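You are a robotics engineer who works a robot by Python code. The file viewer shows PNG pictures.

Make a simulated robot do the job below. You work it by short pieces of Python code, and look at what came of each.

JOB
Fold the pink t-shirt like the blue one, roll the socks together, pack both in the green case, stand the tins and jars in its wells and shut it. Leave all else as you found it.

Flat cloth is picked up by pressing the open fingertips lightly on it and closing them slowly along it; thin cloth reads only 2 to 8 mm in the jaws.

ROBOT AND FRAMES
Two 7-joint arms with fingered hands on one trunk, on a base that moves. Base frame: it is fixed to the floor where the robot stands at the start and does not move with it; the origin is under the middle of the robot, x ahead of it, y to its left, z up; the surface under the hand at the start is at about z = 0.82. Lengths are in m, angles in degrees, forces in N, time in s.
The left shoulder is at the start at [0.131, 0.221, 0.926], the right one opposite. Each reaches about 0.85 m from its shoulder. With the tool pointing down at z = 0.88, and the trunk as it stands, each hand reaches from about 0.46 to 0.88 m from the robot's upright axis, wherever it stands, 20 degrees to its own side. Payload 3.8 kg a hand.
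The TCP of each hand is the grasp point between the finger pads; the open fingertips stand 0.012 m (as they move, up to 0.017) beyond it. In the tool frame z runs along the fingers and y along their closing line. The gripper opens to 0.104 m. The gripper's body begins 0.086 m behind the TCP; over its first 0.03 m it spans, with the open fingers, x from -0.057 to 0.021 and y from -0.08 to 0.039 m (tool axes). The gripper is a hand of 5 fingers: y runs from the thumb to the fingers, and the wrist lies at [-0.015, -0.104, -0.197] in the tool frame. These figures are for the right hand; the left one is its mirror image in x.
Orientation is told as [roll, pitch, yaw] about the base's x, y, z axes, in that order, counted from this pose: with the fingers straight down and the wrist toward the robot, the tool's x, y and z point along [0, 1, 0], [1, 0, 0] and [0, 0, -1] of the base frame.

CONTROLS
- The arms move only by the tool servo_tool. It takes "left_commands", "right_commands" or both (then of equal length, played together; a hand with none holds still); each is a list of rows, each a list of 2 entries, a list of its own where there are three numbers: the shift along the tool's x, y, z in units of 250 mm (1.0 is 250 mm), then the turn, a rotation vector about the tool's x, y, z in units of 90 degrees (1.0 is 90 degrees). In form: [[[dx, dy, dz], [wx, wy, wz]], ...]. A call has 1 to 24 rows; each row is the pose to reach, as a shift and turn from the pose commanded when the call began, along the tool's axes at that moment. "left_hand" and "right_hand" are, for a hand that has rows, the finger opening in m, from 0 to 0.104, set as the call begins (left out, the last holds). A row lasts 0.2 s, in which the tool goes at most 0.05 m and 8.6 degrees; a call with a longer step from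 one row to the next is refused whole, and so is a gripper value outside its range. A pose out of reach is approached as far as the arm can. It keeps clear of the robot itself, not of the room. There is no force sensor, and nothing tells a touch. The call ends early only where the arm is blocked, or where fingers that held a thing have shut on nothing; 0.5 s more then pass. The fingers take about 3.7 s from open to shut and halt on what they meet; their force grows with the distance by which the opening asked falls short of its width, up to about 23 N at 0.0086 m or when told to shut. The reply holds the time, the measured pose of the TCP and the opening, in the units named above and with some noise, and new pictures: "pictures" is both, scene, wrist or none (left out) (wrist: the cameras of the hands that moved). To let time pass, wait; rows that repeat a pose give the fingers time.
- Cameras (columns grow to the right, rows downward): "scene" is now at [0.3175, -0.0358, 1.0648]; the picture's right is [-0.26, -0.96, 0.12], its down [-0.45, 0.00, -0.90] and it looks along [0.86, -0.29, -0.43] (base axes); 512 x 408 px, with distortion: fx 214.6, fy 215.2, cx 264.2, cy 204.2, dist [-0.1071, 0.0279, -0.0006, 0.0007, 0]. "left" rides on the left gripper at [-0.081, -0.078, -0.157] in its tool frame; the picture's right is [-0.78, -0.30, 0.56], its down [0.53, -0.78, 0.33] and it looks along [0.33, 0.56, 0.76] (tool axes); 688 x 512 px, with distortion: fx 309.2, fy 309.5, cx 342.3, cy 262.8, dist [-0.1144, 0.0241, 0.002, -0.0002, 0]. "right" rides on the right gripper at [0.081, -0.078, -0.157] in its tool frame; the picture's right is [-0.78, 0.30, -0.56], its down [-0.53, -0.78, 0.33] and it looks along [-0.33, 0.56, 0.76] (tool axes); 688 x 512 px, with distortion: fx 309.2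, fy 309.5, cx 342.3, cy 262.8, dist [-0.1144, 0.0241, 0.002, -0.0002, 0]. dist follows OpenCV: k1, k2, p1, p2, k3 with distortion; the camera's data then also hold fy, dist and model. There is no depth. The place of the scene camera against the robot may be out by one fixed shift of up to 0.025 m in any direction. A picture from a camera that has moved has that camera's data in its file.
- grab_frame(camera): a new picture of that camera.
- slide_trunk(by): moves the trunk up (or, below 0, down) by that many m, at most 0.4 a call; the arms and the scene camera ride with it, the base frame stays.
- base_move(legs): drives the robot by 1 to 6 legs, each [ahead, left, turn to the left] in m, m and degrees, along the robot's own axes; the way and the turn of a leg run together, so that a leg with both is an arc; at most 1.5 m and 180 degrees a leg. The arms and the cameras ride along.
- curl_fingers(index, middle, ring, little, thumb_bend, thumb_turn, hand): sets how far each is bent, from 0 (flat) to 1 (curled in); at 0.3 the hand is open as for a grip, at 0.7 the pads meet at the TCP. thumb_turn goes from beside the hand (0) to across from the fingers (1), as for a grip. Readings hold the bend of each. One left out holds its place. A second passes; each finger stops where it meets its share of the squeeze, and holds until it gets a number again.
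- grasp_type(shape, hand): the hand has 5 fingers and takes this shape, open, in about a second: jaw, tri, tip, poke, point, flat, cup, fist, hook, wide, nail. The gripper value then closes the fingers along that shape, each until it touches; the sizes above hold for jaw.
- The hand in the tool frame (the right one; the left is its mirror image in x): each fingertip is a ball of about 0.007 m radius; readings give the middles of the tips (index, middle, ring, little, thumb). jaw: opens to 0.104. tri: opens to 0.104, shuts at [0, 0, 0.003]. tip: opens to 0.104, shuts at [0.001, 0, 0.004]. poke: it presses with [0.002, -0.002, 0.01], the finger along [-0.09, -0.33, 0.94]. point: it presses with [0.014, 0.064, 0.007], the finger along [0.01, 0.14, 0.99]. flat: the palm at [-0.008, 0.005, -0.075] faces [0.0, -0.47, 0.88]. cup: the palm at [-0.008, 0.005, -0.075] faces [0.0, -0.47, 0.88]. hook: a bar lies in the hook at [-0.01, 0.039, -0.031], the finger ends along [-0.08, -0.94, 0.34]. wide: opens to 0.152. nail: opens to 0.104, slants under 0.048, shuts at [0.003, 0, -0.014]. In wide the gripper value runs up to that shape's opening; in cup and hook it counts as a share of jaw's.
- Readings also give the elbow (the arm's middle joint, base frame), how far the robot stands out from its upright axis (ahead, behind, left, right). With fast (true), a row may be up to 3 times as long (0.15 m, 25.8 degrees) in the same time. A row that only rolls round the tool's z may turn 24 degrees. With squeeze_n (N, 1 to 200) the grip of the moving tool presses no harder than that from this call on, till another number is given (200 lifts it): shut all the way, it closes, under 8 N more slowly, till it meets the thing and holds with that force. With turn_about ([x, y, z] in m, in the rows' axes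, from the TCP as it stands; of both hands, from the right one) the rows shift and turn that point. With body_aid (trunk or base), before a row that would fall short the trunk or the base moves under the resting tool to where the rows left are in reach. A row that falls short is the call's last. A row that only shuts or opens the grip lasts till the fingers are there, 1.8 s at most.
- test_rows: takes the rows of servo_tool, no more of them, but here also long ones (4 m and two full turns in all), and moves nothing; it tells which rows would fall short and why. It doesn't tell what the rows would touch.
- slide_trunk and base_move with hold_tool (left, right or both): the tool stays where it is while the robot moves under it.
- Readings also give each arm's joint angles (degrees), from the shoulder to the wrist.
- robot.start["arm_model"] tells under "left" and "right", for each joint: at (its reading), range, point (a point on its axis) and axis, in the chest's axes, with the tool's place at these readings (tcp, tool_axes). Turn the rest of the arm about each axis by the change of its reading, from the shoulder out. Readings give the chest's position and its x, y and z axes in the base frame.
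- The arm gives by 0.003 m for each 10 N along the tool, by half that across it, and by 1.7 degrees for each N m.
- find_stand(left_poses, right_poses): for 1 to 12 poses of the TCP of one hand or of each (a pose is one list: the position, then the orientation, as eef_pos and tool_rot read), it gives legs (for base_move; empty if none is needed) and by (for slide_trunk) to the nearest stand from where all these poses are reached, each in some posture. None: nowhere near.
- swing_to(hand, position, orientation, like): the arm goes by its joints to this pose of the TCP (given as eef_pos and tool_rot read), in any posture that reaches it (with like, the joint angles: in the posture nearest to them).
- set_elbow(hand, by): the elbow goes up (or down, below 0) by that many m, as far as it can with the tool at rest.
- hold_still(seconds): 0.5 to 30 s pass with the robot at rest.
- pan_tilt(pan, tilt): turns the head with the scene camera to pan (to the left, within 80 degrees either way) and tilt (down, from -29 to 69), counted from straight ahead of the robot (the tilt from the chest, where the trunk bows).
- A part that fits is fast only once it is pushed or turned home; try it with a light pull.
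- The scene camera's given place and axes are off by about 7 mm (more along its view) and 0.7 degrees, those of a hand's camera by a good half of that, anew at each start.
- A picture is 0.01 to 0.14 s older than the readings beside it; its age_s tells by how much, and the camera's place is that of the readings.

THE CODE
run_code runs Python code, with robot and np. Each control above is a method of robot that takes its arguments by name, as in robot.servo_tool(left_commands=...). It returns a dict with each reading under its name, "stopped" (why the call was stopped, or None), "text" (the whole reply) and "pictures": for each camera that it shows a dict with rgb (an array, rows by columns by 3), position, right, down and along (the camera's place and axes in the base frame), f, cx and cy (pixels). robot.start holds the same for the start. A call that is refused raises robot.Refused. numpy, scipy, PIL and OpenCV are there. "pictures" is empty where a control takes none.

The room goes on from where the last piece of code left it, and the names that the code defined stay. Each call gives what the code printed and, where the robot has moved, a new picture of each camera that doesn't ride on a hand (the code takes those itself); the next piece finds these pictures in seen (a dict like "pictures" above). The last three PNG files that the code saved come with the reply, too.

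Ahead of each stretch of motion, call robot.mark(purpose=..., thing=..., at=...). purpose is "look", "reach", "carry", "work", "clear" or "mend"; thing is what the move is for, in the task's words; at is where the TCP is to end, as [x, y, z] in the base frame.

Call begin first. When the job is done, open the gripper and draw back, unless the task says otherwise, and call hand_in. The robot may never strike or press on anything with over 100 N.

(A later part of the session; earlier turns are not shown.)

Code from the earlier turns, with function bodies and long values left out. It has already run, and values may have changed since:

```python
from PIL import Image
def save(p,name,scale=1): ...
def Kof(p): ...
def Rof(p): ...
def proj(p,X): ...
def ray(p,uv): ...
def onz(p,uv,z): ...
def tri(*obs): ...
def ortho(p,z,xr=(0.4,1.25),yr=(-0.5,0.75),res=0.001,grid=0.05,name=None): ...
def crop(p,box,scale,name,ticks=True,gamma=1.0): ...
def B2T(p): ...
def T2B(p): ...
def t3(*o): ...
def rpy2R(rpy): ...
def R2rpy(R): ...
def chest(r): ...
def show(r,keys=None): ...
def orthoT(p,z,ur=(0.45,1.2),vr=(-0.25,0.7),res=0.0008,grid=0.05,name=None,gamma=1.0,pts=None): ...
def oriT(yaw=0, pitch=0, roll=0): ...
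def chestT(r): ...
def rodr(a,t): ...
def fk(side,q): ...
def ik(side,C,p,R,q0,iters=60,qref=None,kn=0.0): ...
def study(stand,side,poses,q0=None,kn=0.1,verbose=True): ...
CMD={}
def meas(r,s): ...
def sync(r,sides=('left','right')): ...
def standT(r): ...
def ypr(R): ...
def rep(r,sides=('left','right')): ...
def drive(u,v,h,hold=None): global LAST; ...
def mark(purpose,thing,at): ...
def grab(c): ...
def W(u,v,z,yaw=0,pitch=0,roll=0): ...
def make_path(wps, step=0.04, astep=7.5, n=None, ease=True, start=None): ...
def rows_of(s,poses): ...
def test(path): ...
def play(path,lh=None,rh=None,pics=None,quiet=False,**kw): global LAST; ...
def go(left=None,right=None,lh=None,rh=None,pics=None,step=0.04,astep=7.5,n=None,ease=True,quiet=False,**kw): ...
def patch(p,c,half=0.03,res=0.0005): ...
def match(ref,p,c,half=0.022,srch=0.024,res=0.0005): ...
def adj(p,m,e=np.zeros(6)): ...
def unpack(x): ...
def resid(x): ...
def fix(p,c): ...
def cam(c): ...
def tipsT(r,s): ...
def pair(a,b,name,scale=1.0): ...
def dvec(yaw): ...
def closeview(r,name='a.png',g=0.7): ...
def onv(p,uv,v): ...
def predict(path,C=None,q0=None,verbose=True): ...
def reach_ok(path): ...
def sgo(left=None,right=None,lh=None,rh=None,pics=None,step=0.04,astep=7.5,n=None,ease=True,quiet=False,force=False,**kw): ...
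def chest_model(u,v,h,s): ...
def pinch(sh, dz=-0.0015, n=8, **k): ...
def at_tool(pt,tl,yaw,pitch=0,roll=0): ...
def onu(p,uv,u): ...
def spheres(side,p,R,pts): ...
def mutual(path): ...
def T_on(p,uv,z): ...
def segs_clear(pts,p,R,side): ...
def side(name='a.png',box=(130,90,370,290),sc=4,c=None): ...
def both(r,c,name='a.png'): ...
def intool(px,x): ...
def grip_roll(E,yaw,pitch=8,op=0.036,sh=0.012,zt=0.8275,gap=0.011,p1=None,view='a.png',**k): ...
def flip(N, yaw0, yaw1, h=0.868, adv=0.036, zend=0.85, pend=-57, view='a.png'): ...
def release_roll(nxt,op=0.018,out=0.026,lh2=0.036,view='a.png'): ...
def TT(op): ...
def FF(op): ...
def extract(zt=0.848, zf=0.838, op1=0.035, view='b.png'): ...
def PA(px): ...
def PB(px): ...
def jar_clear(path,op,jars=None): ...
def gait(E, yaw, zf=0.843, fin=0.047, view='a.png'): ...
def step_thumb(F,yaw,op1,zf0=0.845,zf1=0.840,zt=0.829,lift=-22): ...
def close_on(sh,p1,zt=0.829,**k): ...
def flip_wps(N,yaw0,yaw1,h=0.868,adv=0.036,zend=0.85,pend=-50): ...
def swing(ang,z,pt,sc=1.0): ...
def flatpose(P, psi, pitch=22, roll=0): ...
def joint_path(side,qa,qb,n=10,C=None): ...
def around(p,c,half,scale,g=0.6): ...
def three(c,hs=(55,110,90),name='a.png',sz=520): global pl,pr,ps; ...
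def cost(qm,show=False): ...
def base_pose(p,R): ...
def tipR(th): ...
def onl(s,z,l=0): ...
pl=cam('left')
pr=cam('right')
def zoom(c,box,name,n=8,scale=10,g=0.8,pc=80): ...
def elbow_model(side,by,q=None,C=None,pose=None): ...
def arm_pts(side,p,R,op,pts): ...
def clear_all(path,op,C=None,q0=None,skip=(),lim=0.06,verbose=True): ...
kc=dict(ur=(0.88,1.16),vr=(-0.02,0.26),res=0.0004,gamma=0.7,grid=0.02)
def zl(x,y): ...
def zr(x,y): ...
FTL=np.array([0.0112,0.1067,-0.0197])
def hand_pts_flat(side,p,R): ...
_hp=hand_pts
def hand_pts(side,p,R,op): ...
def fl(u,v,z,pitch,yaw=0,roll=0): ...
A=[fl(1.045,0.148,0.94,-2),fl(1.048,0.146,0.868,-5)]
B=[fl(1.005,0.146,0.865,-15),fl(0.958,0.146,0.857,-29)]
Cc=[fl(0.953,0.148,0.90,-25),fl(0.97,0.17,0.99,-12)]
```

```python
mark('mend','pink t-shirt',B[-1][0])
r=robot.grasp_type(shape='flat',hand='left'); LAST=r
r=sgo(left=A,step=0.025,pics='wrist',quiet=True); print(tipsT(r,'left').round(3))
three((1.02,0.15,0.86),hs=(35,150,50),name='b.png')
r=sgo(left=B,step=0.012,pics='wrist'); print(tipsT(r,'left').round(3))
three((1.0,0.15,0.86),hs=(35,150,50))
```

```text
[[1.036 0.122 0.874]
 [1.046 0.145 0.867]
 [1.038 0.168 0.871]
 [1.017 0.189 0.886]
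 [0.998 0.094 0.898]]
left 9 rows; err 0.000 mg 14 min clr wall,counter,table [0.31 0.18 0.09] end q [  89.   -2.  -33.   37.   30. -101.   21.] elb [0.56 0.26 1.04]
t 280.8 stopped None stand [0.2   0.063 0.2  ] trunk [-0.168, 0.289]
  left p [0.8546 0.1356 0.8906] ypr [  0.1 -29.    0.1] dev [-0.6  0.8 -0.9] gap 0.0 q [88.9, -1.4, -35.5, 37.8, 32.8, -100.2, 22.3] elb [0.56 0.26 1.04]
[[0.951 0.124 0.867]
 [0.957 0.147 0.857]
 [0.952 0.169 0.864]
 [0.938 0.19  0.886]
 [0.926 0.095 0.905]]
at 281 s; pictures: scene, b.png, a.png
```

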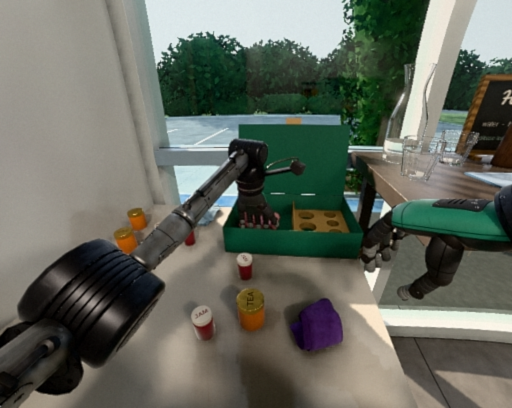

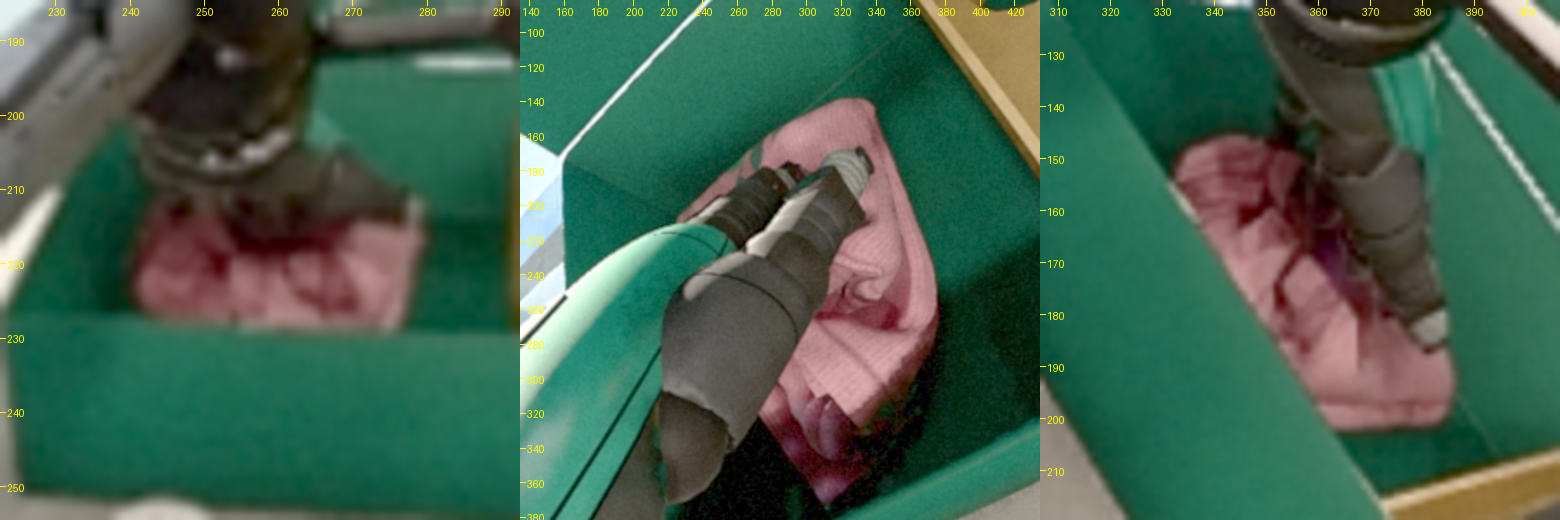

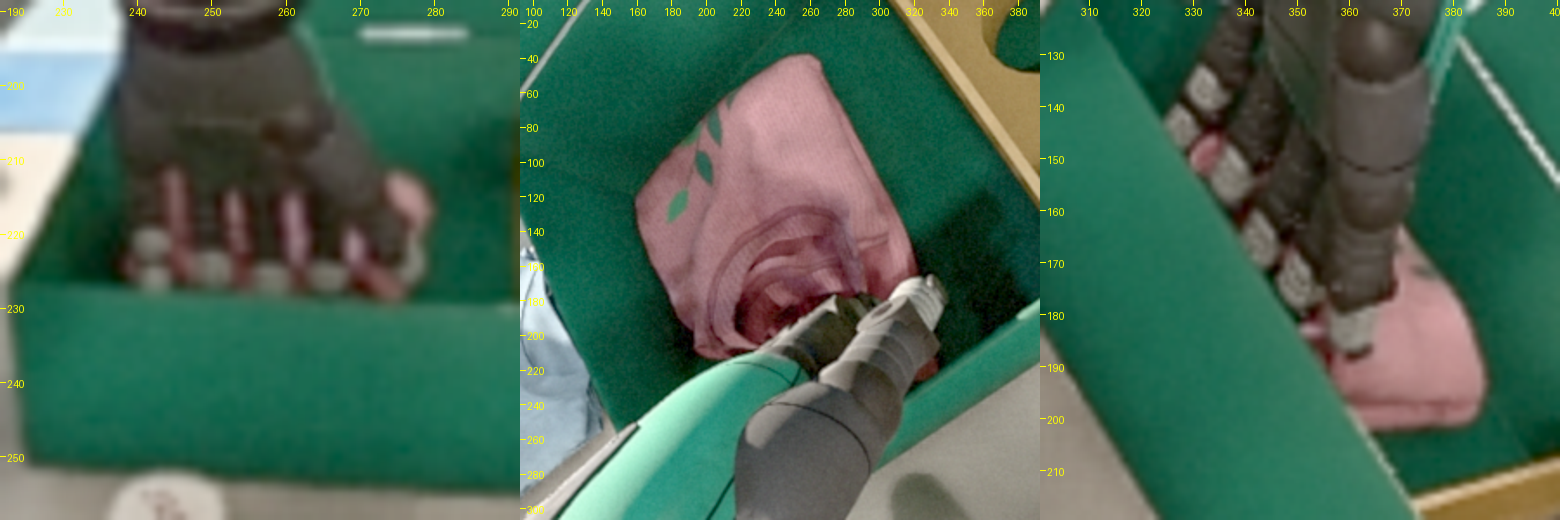

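```python
Cc=[fl(0.956,0.148,0.90,-25),fl(1.0,0.20,1.01,-3)]
mark('clear','pink t-shirt',Cc[-1][0])
r=sgo(left=Cc,step=0.025,pics='wrist')
three((1.0,0.15,0.86),hs=(35,150,50))
orthoT(pl,0.852,name='b.png',**kc);
```

```text
left 7 rows; err 0.000 mg 10 min clr wall,counter,table [0.26 0.18 0.13] end q [ 85.  12. -33.  68.  29. -96.  25.] elb [0.55 0.33 1.02]
t 282.7 stopped None stand [0.2   0.063 0.2  ] trunk [-0.168, 0.289]
  left p [0.8919 0.189  0.9952] ypr [-0.  -3.4  0.2] dev [-0.5  0.2 -0.7] gap 0.0 q [89.3, 16.9, -43.3, 67.3, 38.7, -93.3, 29.4] elb [0.55 0.35 1.04]
at 283 s; pictures: scene, a.png, b.png
```

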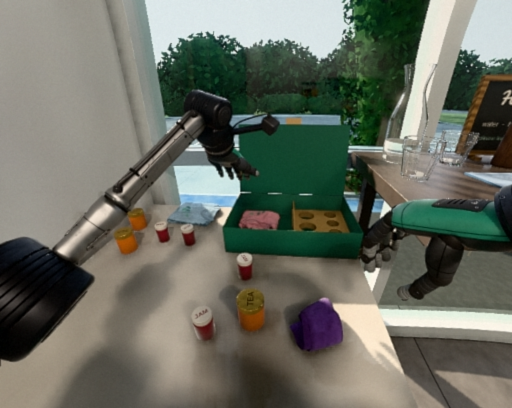

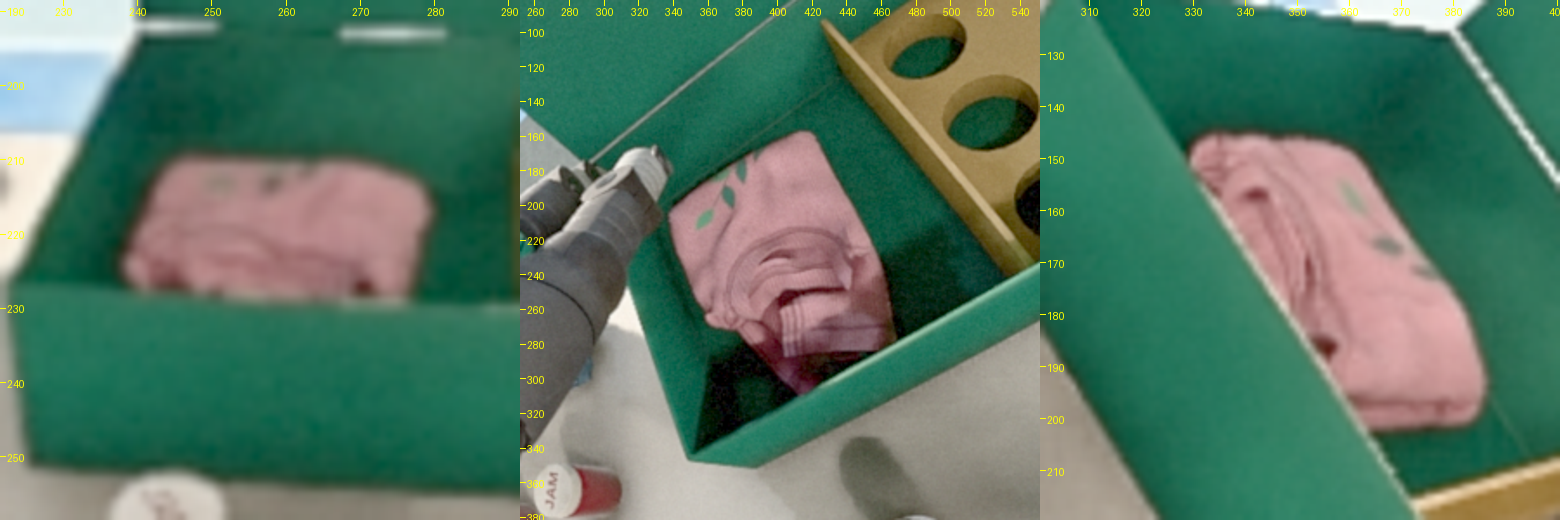

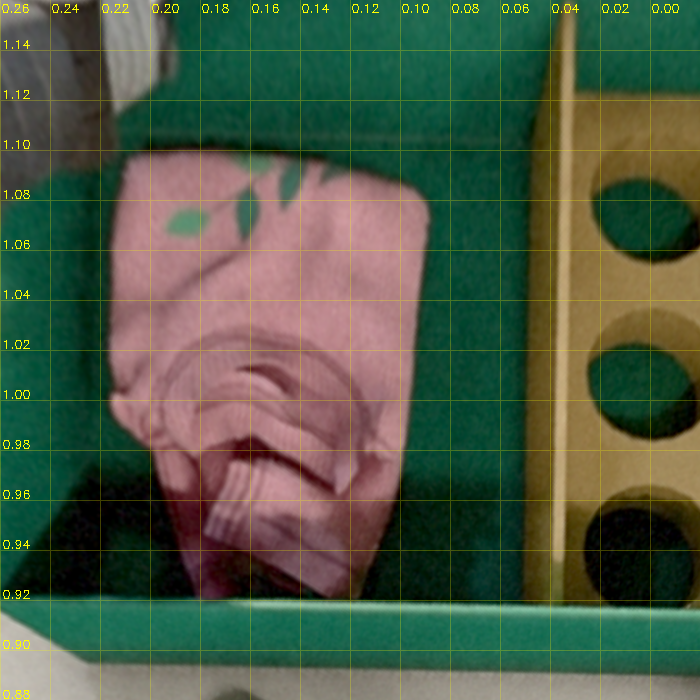

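```python
acc=np.mean([cam('left')['rgb'].astype(float) for i in range(12)],axis=0)
pa=dict(pl); pa['rgb']=np.clip(255*(np.clip(acc-8,0,None)/200.)**0.55,0,255).astype(np.uint8)
im=orthoT(pa,0.85,ur=(0.90,1.12),vr=(0.06,0.25),res=0.00028,grid=0.02)
best=[]
for nm in ['L1f','L2f','L3','L4','L5','S2','S1','pl']:
    p_=globals().get(nm)
    if isinstance(p_,dict):
        uv=proj(p_,T2B(np.array([1.11,0.405,0.835]))); print(nm,uv.round(0),np.linalg.norm(B2T(np.array(p_['position']))-[1.11,0.405,0.835]).round(2))
im2=orthoT(pa,0.84,ur=(0.99,1.21),vr=(0.31,0.50),res=0.00028,grid=0.02)
Image.fromarray(np.hstack([im,im2[:im.shape[0]]])).save('a.png')
```

```text
L1f [396.  98.] 1.01
L2f [564.  47.] 0.93
L3 [473. -63.] 0.64
L4 [-10000. -10000.] 0.59
L5 [-10000. -10000.] 0.59
S2 [316. 178.] 1.05
S1 [239. 159.] 1.19
pl [247. 275.] 0.52
at 283 s; pictures: a.png
```

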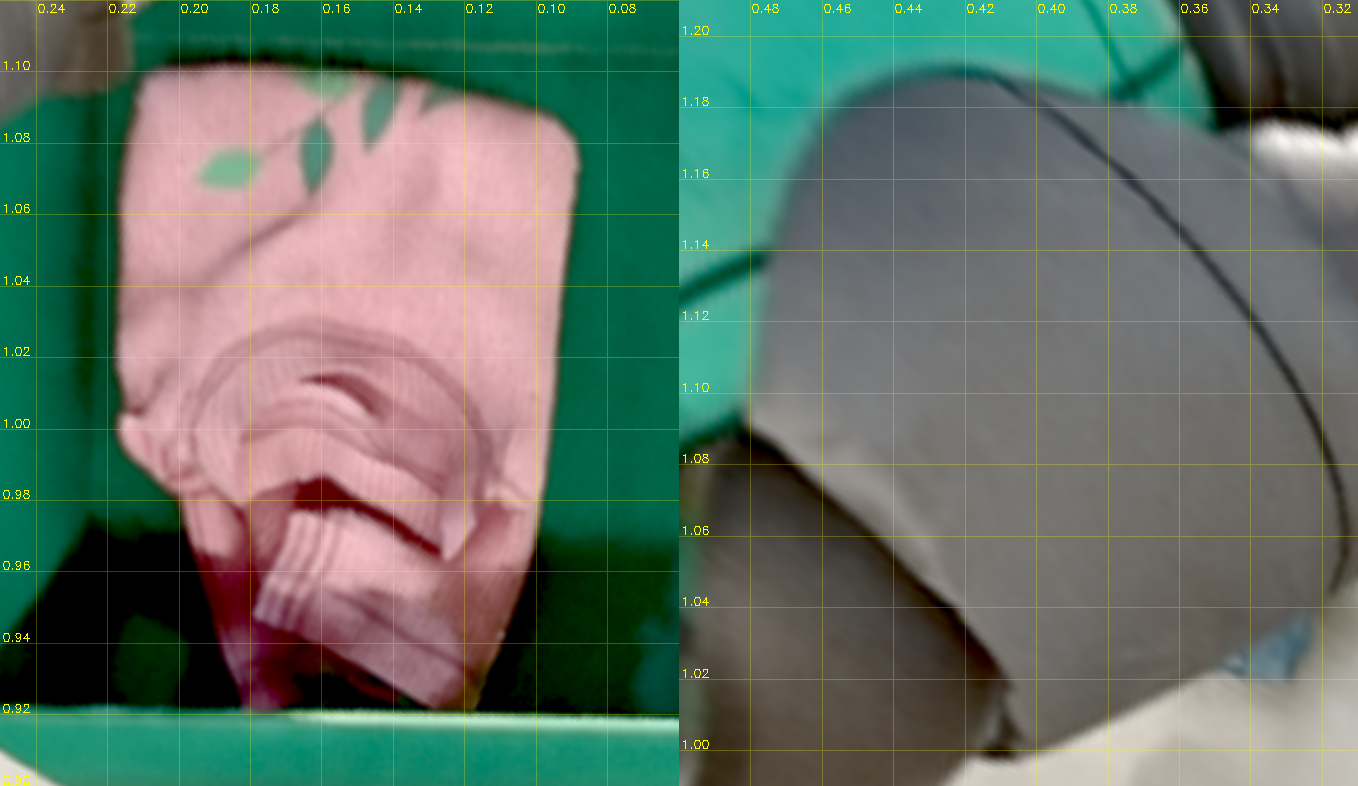

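```python
pA0=pa
mark('mend','pink t-shirt',(1.0,0.158,0.86))
r=robot.grasp_type(shape='jaw',hand='left'); LAST=r
Lw=[W(0.965,0.168,0.97,0,4),W(0.998,0.155,0.905,0,8)]
clear_all(make_path({'left':Lw},0.02),0.08)
r=sgo(left=Lw,lh=0.046,step=0.014,pics='wrist')
acc=np.mean([cam('left')['rgb'].astype(float) for i in range(8)],axis=0); pA1=cam('left'); pA1['rgb']=np.clip(255*(np.clip(acc-8,0,None)/220.)**0.7,0,255).astype(np.uint8)
crop(pA0,(330,150,480,320),5,'a.png'); crop(pA1,(270,190,480,428),3.6,'b.png')
```

```text
left 9 rows err 0.000 mg 24 [ 90.   3. -48.  35.  30. -60.  26.] elb [0.56 0.28 1.04]
{'l:front': (0.031, 8, 'thumb'), 'l:left': (0.032, 8, 'finger')}
left 13 rows; err 0.000 mg 23 min clr wall,counter,table [0.24 0.2  0.13] end q [ 90.   3. -48.  35.  30. -60.  26.] elb [0.56 0.28 1.04]
t 287.1 stopped None stand [0.2   0.063 0.2  ] trunk [-0.168, 0.289]
  left p [0.9977 0.1562 0.9029] ypr [-0.1  7.7  0.2] dev [-0.3  1.2 -2.1] gap 0.0462 q [90.0, 2.6, -46.9, 34.5, 29.1, -60.2, 25.5] elb [0.56 0.27 1.04]
at 287 s; pictures: scene, a.png, b.png
```

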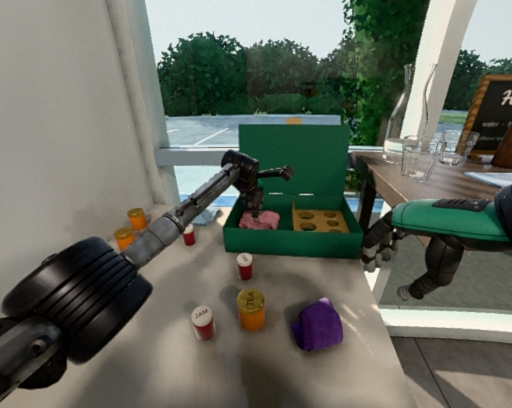

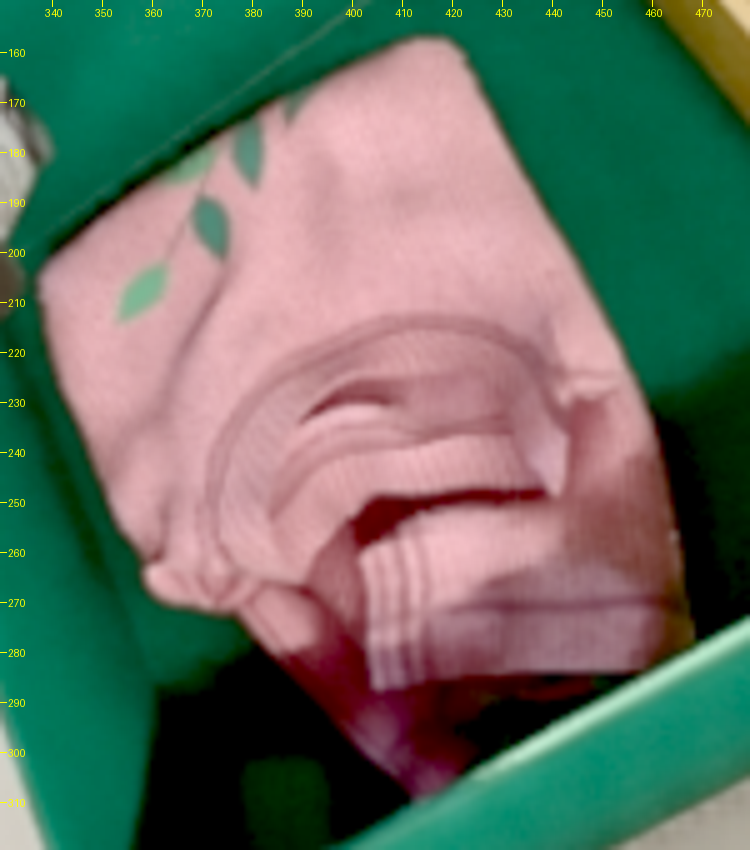

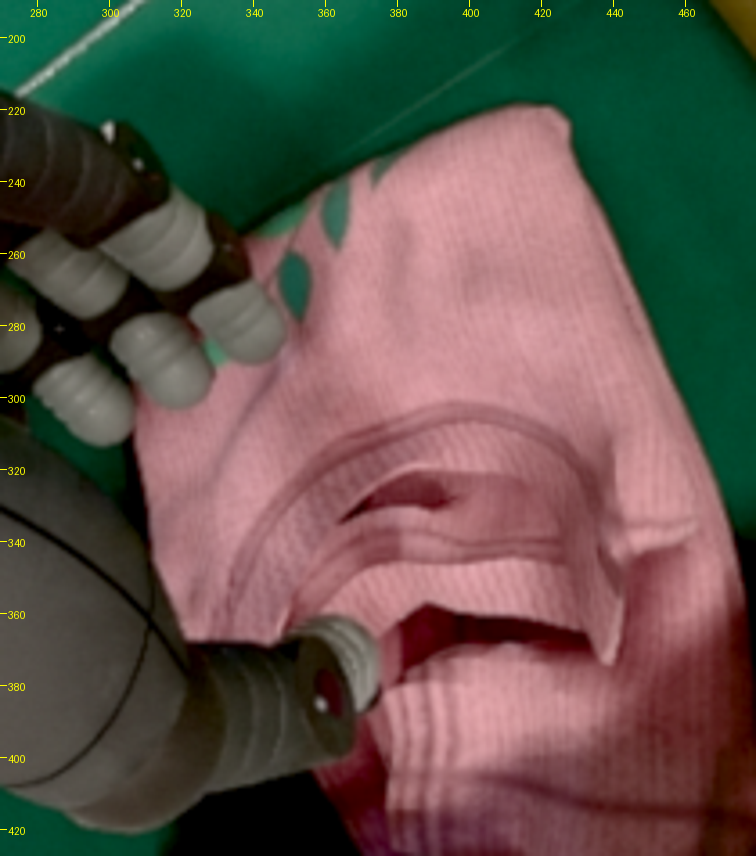

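```python
for nm,a_,b_ in [('leaf2 tip',(373.5,202),(353.5,279)),('front band tip L',(389.5,234.5),(364,335)),('front band top',(400,225.5),(383,320)),('back band apex',(404,248.5),(388,357.5)),('back band R',(441,249),(438.5,374)),('shoulder R',(453,226),(462,336)),('flap stitch',(404,271),(378,404)),('flap top',(402,260),(377,381))]:
    print(nm,t3((pA0,a_),(pA1,b_)))
```

```text
leaf2 tip (array([1.0649, 0.1643, 0.8499]), [0.0008, 0.0008])
front band tip L (array([1.0032, 0.1631, 0.8652]), [0.0006, 0.0006])
front band top (array([1.0125, 0.1498, 0.8538]), [0.0004, 0.0004])
back band apex (array([0.9887, 0.1597, 0.8454]), [0.001, 0.001])
back band R (array([0.9563, 0.1242, 0.864 ]), [0.0004, 0.0004])
shoulder R (array([0.9709, 0.102 , 0.8632]), [0.0007, 0.0007])
flap stitch (array([0.9548, 0.1667, 0.868 ]), [0.0012, 0.0012])
flap top (array([0.9693, 0.1644, 0.8639]), [0.0005, 0.0005])
at 287 s; pictures: none, as the robot has not moved
```

```python
op=0.036
g=at_tool((0.982,0.153,0.848),TT(op),0,9)
mark('mend','pink t-shirt',g[0])
r=sgo(left=[g],lh=op,step=0.012,pics='wrist'); print(tipsT(r,'left').round(3))
three((1.0,0.155,0.86),hs=(35,130,50),name='b.png')
```

```text
left 6 rows; err 0.000 mg 22 min clr wall,counter,table [0.31 0.19 0.08] end q [ 88.  -0. -48.  27.  28. -51.  26.] elb [0.56 0.26 1.03]
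t 288.7 stopped None stand [0.2   0.063 0.2  ] trunk [-0.168, 0.289]
  left p [1.0059 0.1533 0.8549] ypr [-0.2  8.6  0.3] dev [-0.7  0.3 -1. ] gap 0.0363 q [88.3, -0.8, -47.2, 26.1, 27.6, -51.6, 24.9] elb [0.56 0.26 1.03]
[[1.031 0.147 0.854]
 [1.031 0.164 0.855]
 [1.031 0.181 0.858]
 [1.032 0.196 0.872]
 [0.981 0.154 0.848]]
at 289 s; pictures: scene, b.png
```

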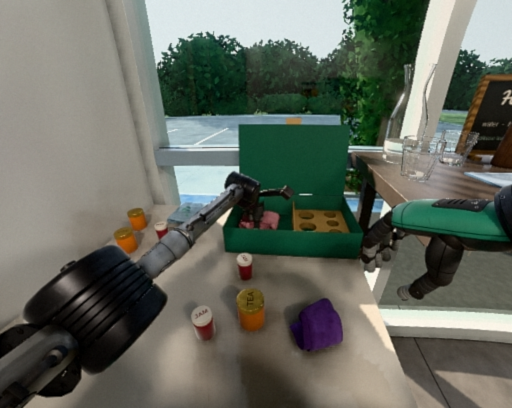

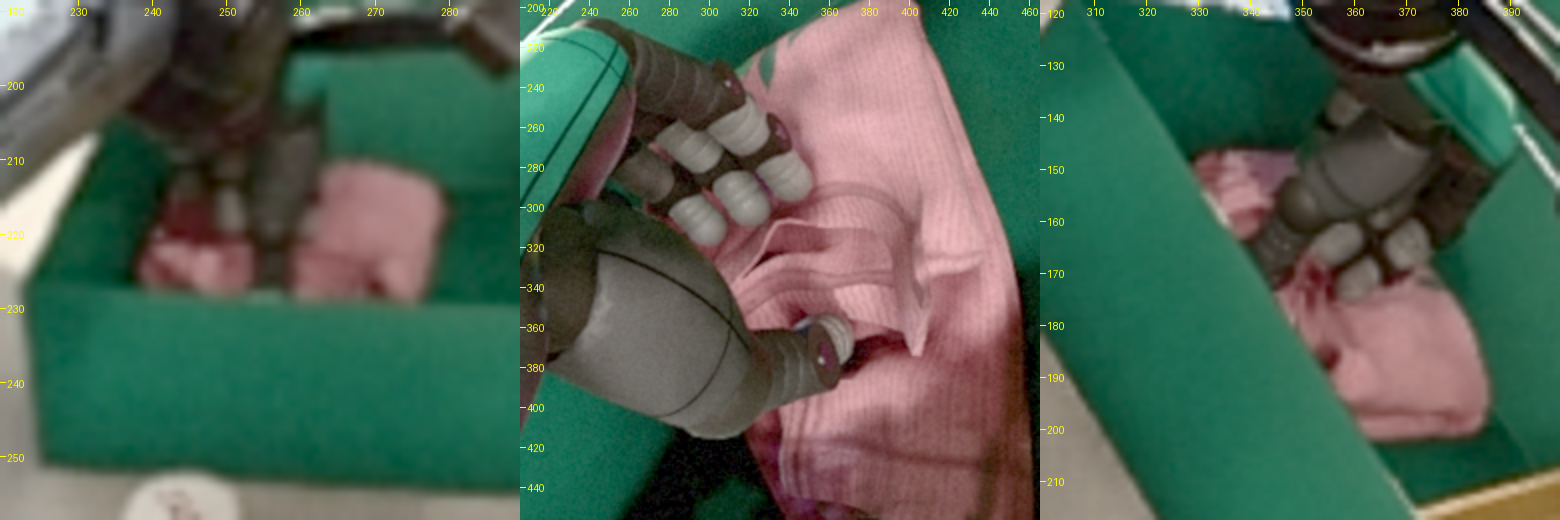

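```python
p0=CMD['left'][0]
seq=[(p0+np.array([-0.006*min(1,(i+1)/7),0,-0.003*min(1,(i+1)/2)]),oriT(0,8)) for i in range(9)]
r=play({'left':seq},lh=0.0,pics='wrist')
r=sgo(left=[(CMD['left'][0]+[-0.006,0,0.026],oriT(0,7))],step=0.012,pics='wrist',quiet=True)
three((1.0,0.155,0.87),hs=(35,150,50))
```

```text
t 290.7 stopped None stand [0.2   0.063 0.2  ] trunk [-0.168, 0.289]
  left p [0.9996 0.1537 0.8517] ypr [-0.2  7.7  0.2] dev [-0.9  0.7 -1.2] gap 0.0 q [86.7, 0.8, -47.3, 30.3, 27.3, -54.0, 25.9] elb [0.56 0.27 1.02]
at 292 s; pictures: scene, a.png
```

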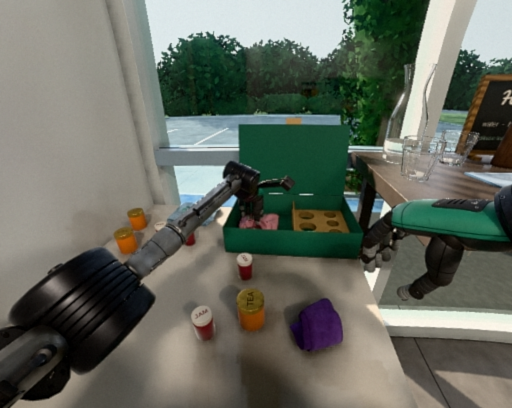

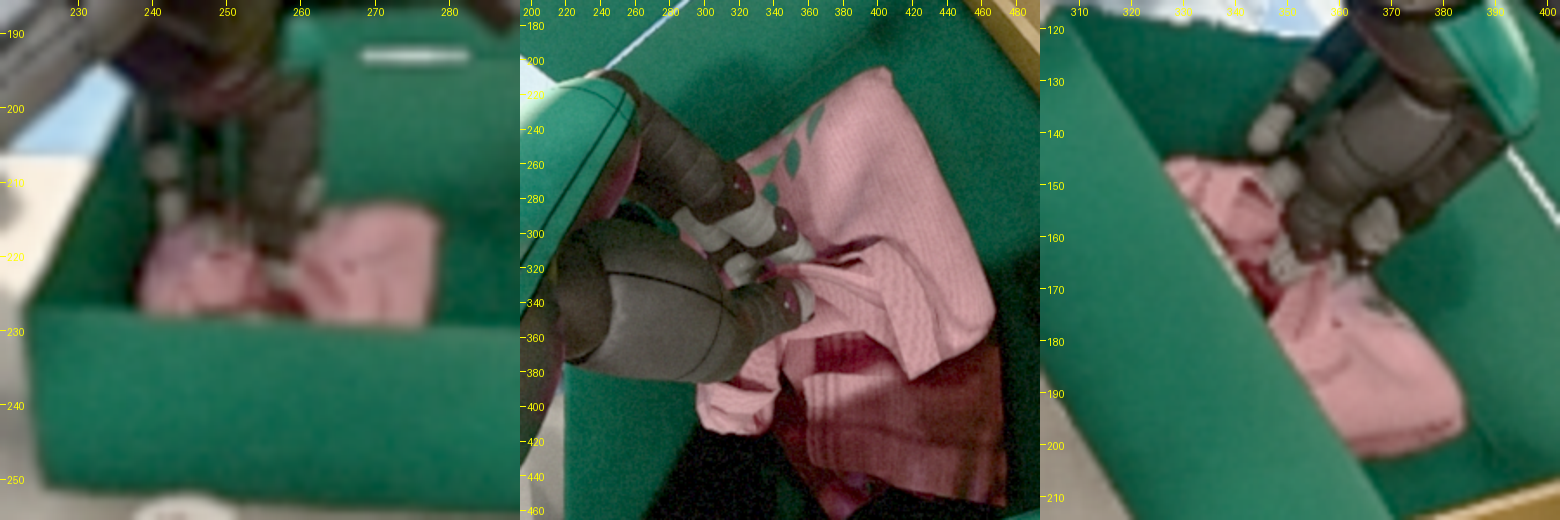

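```python
print('shoulder R',T_on(pl,(420,384),0.872),T_on(pl,(462,358),0.865),'shoulder L',T_on(pl,(310,415),0.875))
print('fold R',T_on(pl,(403,205),0.852),'fold mid',T_on(pl,(340,243),0.855),'flap hem',T_on(pl,(362,432),0.85),T_on(pl,(472,455),0.845))
orthoT(pl,0.865,name='b.png',**kc);
```

```text
shoulder R [0.9417 0.1232 0.872 ] [0.9462 0.1001 0.865 ] shoulder L [0.9504 0.1922 0.875 ]
fold R [1.0708 0.09   0.852 ] fold mid [1.0736 0.1491 0.855 ] flap hem [0.9363 0.1756 0.85  ] [0.9064 0.1202 0.845 ]
at 292 s; pictures: b.png
```

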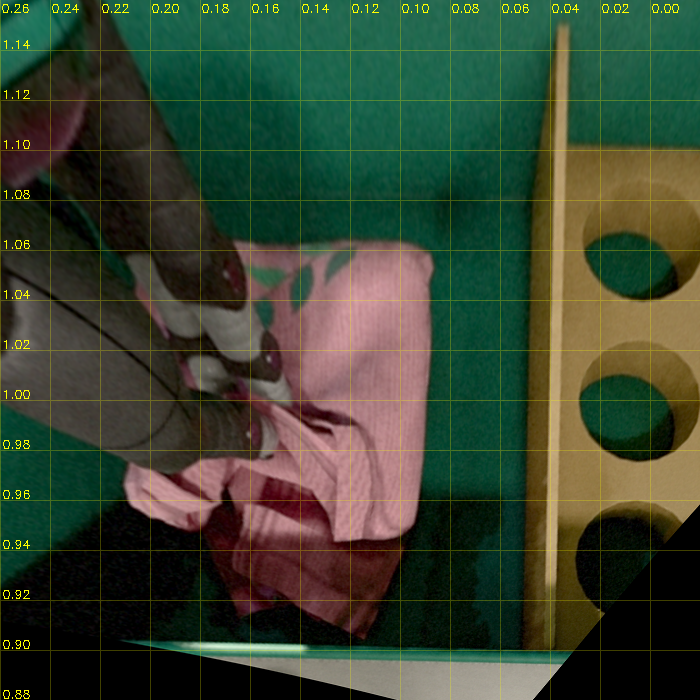

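```python
L0=[W(0.978,0.152,0.876,0,6),W(0.971,0.152,0.864,0,4)]
F=L0[-1][0]+L0[-1][1]@np.array(FF(0.002))
L1=[at_tool(F+[0,0,0.001*i],FF(min(0.026,0.0056*(i+1))),0,3) for i in range(5)]
L2=[(L1[-1][0]+[0.002,0,0.035],oriT(0,4)),W(0.93,0.17,0.985,0,8)]
o,_=clear_all(make_path({'left':L0+L1+L2},0.01),0.026)
mark('mend','pink t-shirt',L0[-1][0])
if o['l:front'][0]>0.002:
    r=sgo(left=L0,step=0.01,quiet=True)
    r=play({'left':L1},lh=0.026,quiet=True)
    mark('clear','pink t-shirt',L2[-1][0])
    r=sgo(left=L2,step=0.025,pics='wrist')
three((1.0,0.15,0.86),hs=(35,130,50))
acc=np.mean([cam('left')['rgb'].astype(float) for i in range(8)],axis=0)
pa=dict(pl); pa['rgb']=np.clip(255*(np.clip(acc-8,0,None)/220.)**0.6,0,255).astype(np.uint8)
orthoT(pa,0.85,name='b.png',**kc);
```

```text
left 19 rows err 0.000 mg 26 [ 85.  15. -43.  69.  30. -82.  32.] elb [0.55 0.34 1.02]
{'l:front': (0.004, 4, 'thumb'), 'l:left': (0.027, 0, 'finger'), 'l:table': (0.031, 3, 'thumb')}
left 7 rows; err 0.000 mg 31 min clr wall,counter,table [0.24 0.19 0.1 ] end q [ 86.  16. -46.  69.  32. -81.  33.] elb [0.55 0.35 1.02]
t 297.0 stopped None stand [0.2   0.063 0.2  ] trunk [-0.168, 0.289]
  left p [0.9297 0.1708 0.9838] ypr [-0.2  7.8  0.3] dev [-0.3  0.8 -1.2] gap 0.0263 q [86.6, 16.5, -46.1, 68.5, 32.0, -81.0, 32.7] elb [0.55 0.35 1.03]
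at 297 s; pictures: scene, a.png, b.png
```

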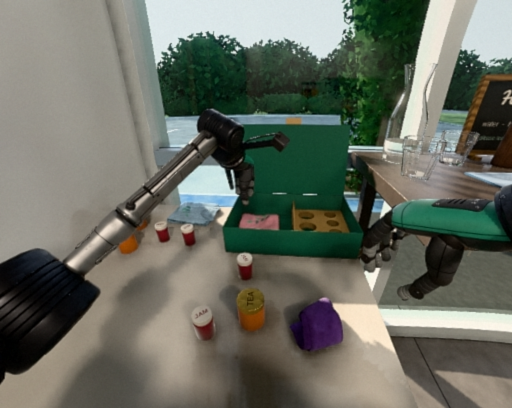

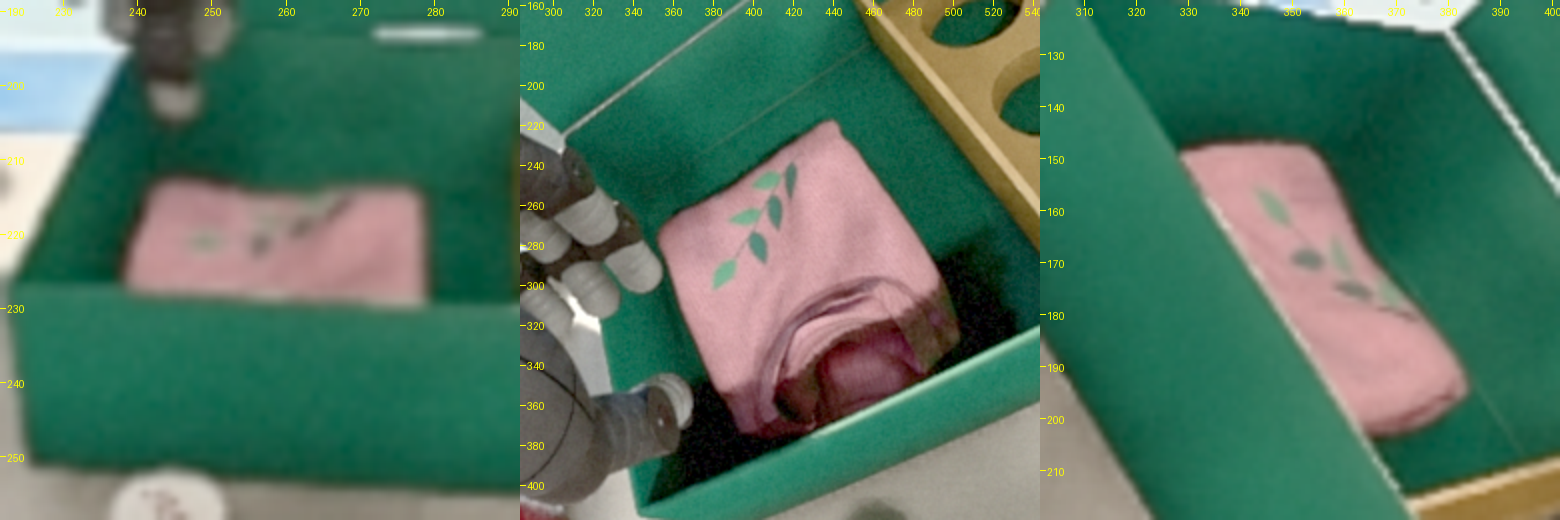

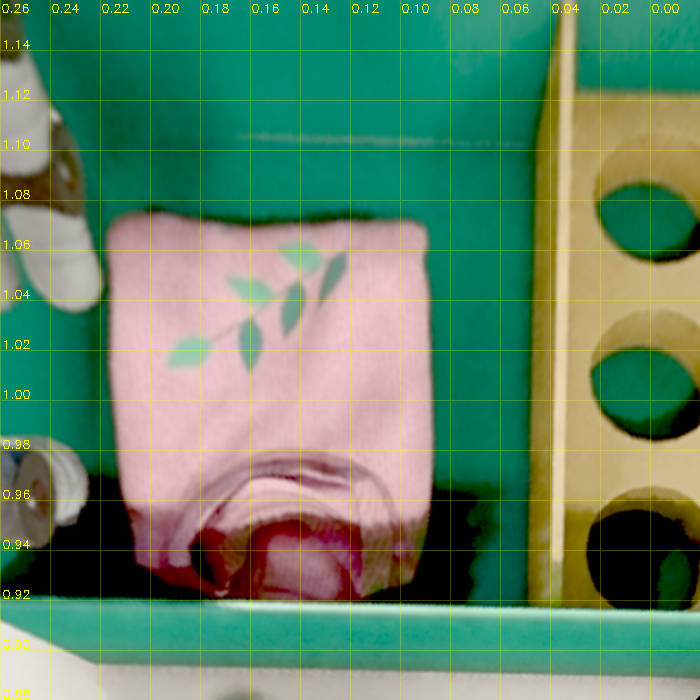

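```python
def avg(c,n=8):
    p_=cam(c); p_=dict(p_); p_['rgb']=np.mean([cam(c)['rgb'].astype(float) for i in range(n)],axis=0).astype(np.uint8); return p_
Wl=avg('left'); Ws=avg('scene')
save(Wl,'l.png')
kw_=dict(ur=(0.89,1.15),vr=(-0.15,0.06),res=0.0004,gamma=0.7,grid=0.02)
Image.fromarray(np.hstack([orthoT(p_,0.858,**kw_) for p_ in (Wl,pA0,Ws)])).save('a.png')
```

```text
at 297 s; pictures: l.png, a.png
```

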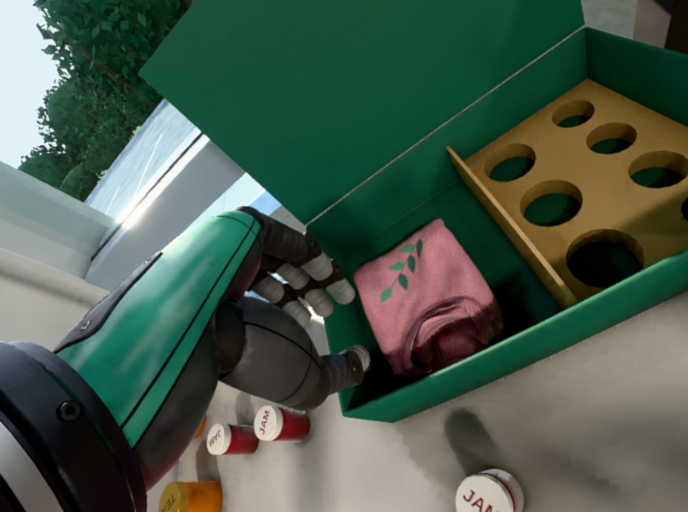

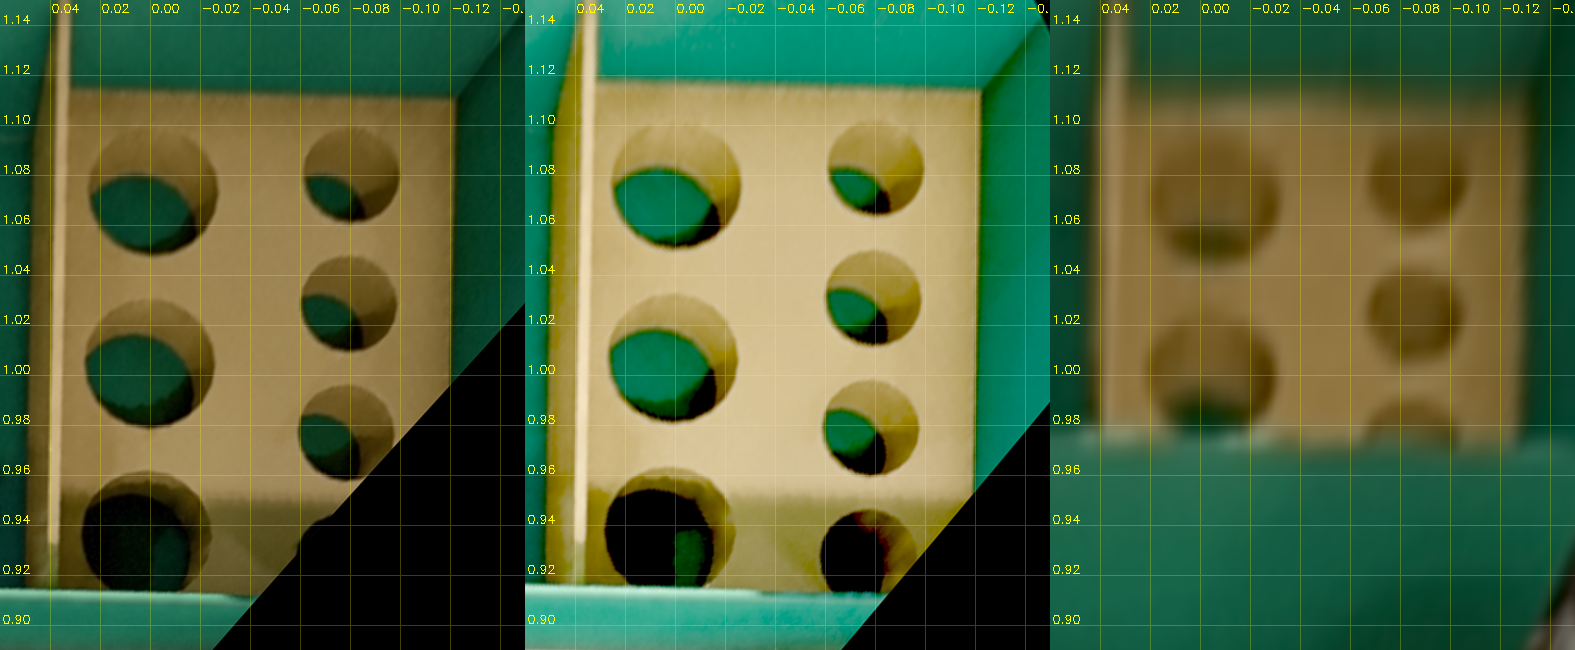

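```python
from scipy.ndimage import map_coordinates, gaussian_filter
from scipy.optimize import least_squares
def rim_pts(p_,c,rad,z,span=0.005,n=48):
    # sub-pixel edge points (image coords) round a circle
    img=np.log(gaussian_filter(p_['rgb'][...,0].astype(float),0.6)+6); H,Wd=img.shape; out=[]
    rr=np.linspace(rad-span,rad+span,41)
    for a in np.linspace(0,2*np.pi,n,endpoint=False):
        X=np.stack([c[0]+rr*np.cos(a),c[1]+rr*np.sin(a),np.full_like(rr,z)],-1); uv=proj(p_,T2B(X))
        if uv[:,0].min()<2 or uv[:,1].min()<2 or uv[:,0].max()>Wd-3 or uv[:,1].max()>H-3: continue
        val=map_coordinates(img,[uv[:,1],uv[:,0]],order=3); lin=np.exp(val); g=np.gradient(lin); j=int(np.argmax(g[2:-2]))+2
        if lin[-3:].mean()-lin[:3].mean()>6 and 2<j<38: out.append(uv[j])
    return np.array(out)
def fit_circle(P):
    f=lambda x:np.hypot(P[:,0]-x[0],P[:,1]-x[1])-x[2]
    s=least_squares(f,[*P[:,:2].mean(0),0.02],loss='cauchy',f_scale=0.0004); return s.x,np.median(np.abs(f(s.x)))
W0=[(1.074,-0.001,0.0257),(1.005,0.0,0.0257),(0.936,0.001,0.0257),(1.080,-0.080,0.019),(1.029,-0.079,0.019),(0.977,-0.078,0.019),(0.927,-0.077,0.019)]
E={}
for nm,p_,off in [('Wl',Wl,(0,0)),('A0',pA0,(0.0025,0)),('A1',pA1,(-0.003,0.002)),('S',Ws,(-0.003,-0.006))]:
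    for k,(u,v,rad) in enumerate(W0):
        e=rim_pts(p_,(u+off[0],v+off[1]),rad,0.858)
        if len(e)>18: E[nm,k]=(p_,e)
for z in (0.858,0.853,0.848):
    print('z',z)
    for k in range(7):
        print(k,{nm:(fit_circle(np.array([T_on(p_,x,z) for x in e]))[0]*1000).round(1).tolist() for (nm,kk),(p_,e) in E.items() if kk==k})
```

```text
z 0.858
0 {'Wl': [1073.7, -1.1, 25.9], 'A0': [1076.9, -0.6, 25.8], 'A1': [1072.7, -0.2, 25.2], 'S': [1070.2, -5.7, 26.5]}
1 {'Wl': [1004.8, 0.3, 25.9], 'A0': [1007.1, 0.6, 25.6], 'A1': [1005.1, 1.3, 25.4], 'S': [1000.4, -4.5, 26.0]}
2 {'Wl': [936.0, 1.7, 25.9], 'A0': [937.7, 2.3, 25.9], 'A1': [937.6, 3.2, 25.4]}
3 {'Wl': [1080.0, -80.4, 19.1], 'A0': [1083.3, -80.4, 19.0], 'A1': [1078.8, -77.7, 18.8], 'S': [1077.6, -86.7, 19.9]}
4 {'Wl': [1028.6, -79.3, 19.2], 'A0': [1031.2, -79.4, 19.0], 'A1': [1028.5, -76.4, 18.6], 'S': [1024.2, -85.7, 19.3]}
5 {'Wl': [977.1, -78.1, 19.1], 'A0': [979.2, -78.3, 19.1], 'S': [970.7, -84.2, 19.9]}
6 {'A0': [927.1, -77.1, 19.3]}
z 0.853
0 {'Wl': [1078.2, -2.8, 26.3], 'A0': [1081.1, -2.4, 26.2], 'A1': [1077.2, -2.1, 25.9], 'S': [1079.0, -6.8, 26.8]}
1 {'Wl': [1007.9, -1.3, 26.4], 'A0': [1010.1, -1.2, 26.1], 'A1': [1007.9, -0.6, 26.0], 'S': [1008.3, -5.6, 26.3]}
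2 {'Wl': [937.9, 0.1, 26.4], 'A0': [939.6, 0.6, 26.3], 'A1': [938.6, 1.4, 26.1]}
3 {'Wl': [1084.6, -83.6, 19.5], 'A0': [1087.6, -83.6, 19.3], 'A1': [1083.4, -81.7, 19.3], 'S': [1086.6, -89.0, 20.2]}
4 {'Wl': [1032.2, -82.4, 19.6], 'A0': [1034.7, -82.5, 19.3], 'A1': [1031.9, -80.3, 19.0], 'S': [1032.4, -87.9, 19.6]}
5 {'Wl': [979.8, -81.2, 19.5], 'A0': [981.8, -81.4, 19.4], 'S': [978.2, -86.4, 20.1]}
6 {'A0': [928.8, -80.2, 19.6]}
z 0.848
0 {'Wl': [1082.6, -4.4, 26.8], 'A0': [1085.3, -4.2, 26.6], 'A1': [1081.8, -4.1, 26.5], 'S': [1087.8, -8.0, 27.2]}
1 {'Wl': [1011.1, -2.9, 26.8], 'A0': [1013.2, -2.9, 26.5], 'A1': [1010.6, -2.5, 26.7], 'S': [1016.2, -6.8, 26.7]}
2 {'Wl': [939.8, -1.5, 26.9], 'A0': [941.5, -1.2, 26.7], 'A1': [939.5, -0.5, 26.8]}
3 {'Wl': [1089.2, -86.7, 19.8], 'A0': [1092.0, -86.7, 19.7], 'A1': [1088.1, -85.7, 19.8], 'S': [1095.5, -91.2, 20.5]}
4 {'Wl': [1035.9, -85.5, 19.9], 'A0': [1038.1, -85.6, 19.6], 'A1': [1035.2, -84.3, 19.6], 'S': [1040.6, -90.1, 19.8]}
5 {'Wl': [982.4, -84.3, 19.8], 'A0': [984.3, -84.5, 19.7], 'S': [985.6, -88.7, 20.4]}
6 {'A0': [930.5, -83.3, 19.9]}
at 297 s; pictures: none, as the robot has not moved
```

```python
WT=[(1.083,-0.004),(1.0115,-0.003),(0.940,-0.001)]; WJ=[(1.0895,-0.0865),(1.036,-0.0853),(0.983,-0.0843),(0.930,-0.083)]
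crop(Ws,(105,195,275,345),6,'s.png',gamma=0.8)
print('JAM3',t3((Wl,(268,423)),(Ws,(188,228.5))),'JAM4',t3((Wl,(218,439)),(Ws,(162,225))))
GP=np.array([0.002,0,0.004])
def gp(u,v,z,yaw,pitch=0,roll=35): return at_tool((u,v,z),GP,yaw,pitch,roll)
def wdist(st,pose):
    C=chest_model(*st); sh=C[0]+C[1]@np.array([0.04,0.221,0]); return np.linalg.norm(pose[0]+pose[1]@np.array([0.015,-0.104,-0.197])-sh)
for st in [(0.2,0.06,0),(0.2,-0.1,0),(0.175,0.0,-12),(0.155,0.0,-25),(0.155,0.04,-25),(0.145,0.06,-35),(0.14,0.08,-45)]:
    out=[]
    for nm,(u,v,z),yaws in [('WJ0',(*WJ[0],0.872),(-90,-75,-60)),('WT0',(*WT[0],0.882),(-75,-60)),('TEA3',(1.005,0.58,0.878),(-30,-15,0)),('TEA2',(0.885,0.54,0.878),(-15,)),('JAM1',(0.648,0.222,0.87),(-40,))]:
        out.append((nm,[round(wdist((*st,0.0),gp(u,v,z,y,3,35)),3) for y in yaws]))
    print(st,str(out).replace('np.float64',''))
print(LAST['text'][:1500])
```

```text
JAM3 (array([0.9333, 0.3485, 0.88  ]), [0.002, 0.002]) JAM4 (array([0.9401, 0.4337, 0.8833]), [0.0015, 0.0015])
(0.2, 0.06, 0) [('WJ0', [(0.711), (0.699), (0.7)]), ('WT0', [(0.665), (0.662)]), ('TEA3', [(0.599), (0.596), (0.605)]), ('TEA2', [(0.473)]), ('JAM1', [(0.208)])]
(0.2, -0.1, 0) [('WJ0', [(0.67), (0.65), (0.642)]), ('WT0', [(0.635), (0.622)]), ('TEA3', [(0.685), (0.673), (0.674)]), ('TEA2', [(0.556)]), ('JAM1', [(0.218)])]
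(0.175, 0.0, -12) [('WJ0', [(0.666), (0.65), (0.646)]), ('WT0', [(0.626), (0.617)]), ('TEA3', [(0.63), (0.621), (0.625)]), ('TEA2', [(0.502)]), ('JAM1', [(0.184)])]
(0.155, 0.0, -25) [('WJ0', [(0.639), (0.621), (0.615)]), ('WT0', [(0.602), (0.591)]), ('TEA3', [(0.642), (0.631), (0.632)]), ('TEA2', [(0.514)]), ('JAM1', [(0.182)])]
(0.155, 0.04, -25) [('WJ0', [(0.648), (0.632), (0.628)]), ('WT0', [(0.608), (0.599)]), ('TEA3', [(0.618), (0.608), (0.612)]), ('TEA2', [(0.49)]), ('JAM1', [(0.171)])]
(0.145, 0.06, -35) [('WJ0', [(0.632), (0.615), (0.611)]), ('WT0', [(0.593), (0.584)]), ('TEA3', [(0.62), (0.609), (0.611)]), ('TEA2', [(0.492)]), ('JAM1', [(0.167)])]
(0.14, 0.08, -45) [('WJ0', [(0.618), (0.6), (0.594)]), ('WT0', [(0.581), (0.57)]), ('TEA3', [(0.627), (0.614), (0.614)]), ('TEA2', [(0.499)]), ('JAM1', [(0.168)])]
time_s: 297.0
left_eef_pos: [0.9276, -0.1818, 0.9838]
left_tool_rot: [0.3, -7.8, -21.7]
left_finger_gap: 0.0263
left_shape: jaw
left_bend: [0.6, 0.6, 0.6, 0.6, 0.6, 1.0]
left_fingertips: [[-0.0059, 0.0198, 0.0046], [0.0106, 0.0206, 0.0038], [0.0272, 0.0207, 0.0004], [0.0425, 0.0223, -0.0124], [0.0004, -0.0215, 0.0029]]
left_joint angles: [86.6, 16.5, -46.1, 68.5, 32.0, -81.0, 32.7]
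left_elbow: [0.6382, 0.121, 1.0252]
right_eef_pos: [0.5739, -0.2897, 1.0098]
right_tool_rot: [-0.3, -10.0, 13.6]
right_finger_gap: 0.034
right_shape: jaw
right_bend: [0.58, 0.57, 0.58, 0.58, 0.57, 1.0]
right_fingertips: [[0.006, 0.0232, 0.004], [-0.0109, 0.0229, 0.0048], [-0.0275, 0.0232, -0.0004], [-0.0419, 0.0256, -0.0119], [0.0, -0.0239, 0.0031]]
right_joint angles: [57.1, 44.9, -18.4, 136.6, 65.2, -94.9, 25.0]
right_elbow: [0.2769, -0.4942, 0.9512]
left joints allow a turn about the tool's z of: [70.0, -60.0]
trunk travel left (down, up): [-0.168, 0.289]
robot x, y, heading: [0.2094, -0.0149, -21.3]
stands out: [0.79, 0.36, 0.36, 0.5]
chest position: [0.2367, -0.0269, 1.0915]
chest axes: [[0.9091, -0.356, -0.2163], [0.3646, 0.9311, 0.0001], [0.2014, -0.079, 0.9763]]
head pan, tilt: [5.0, 15.1]
at 297 s; pictures: s.png
```

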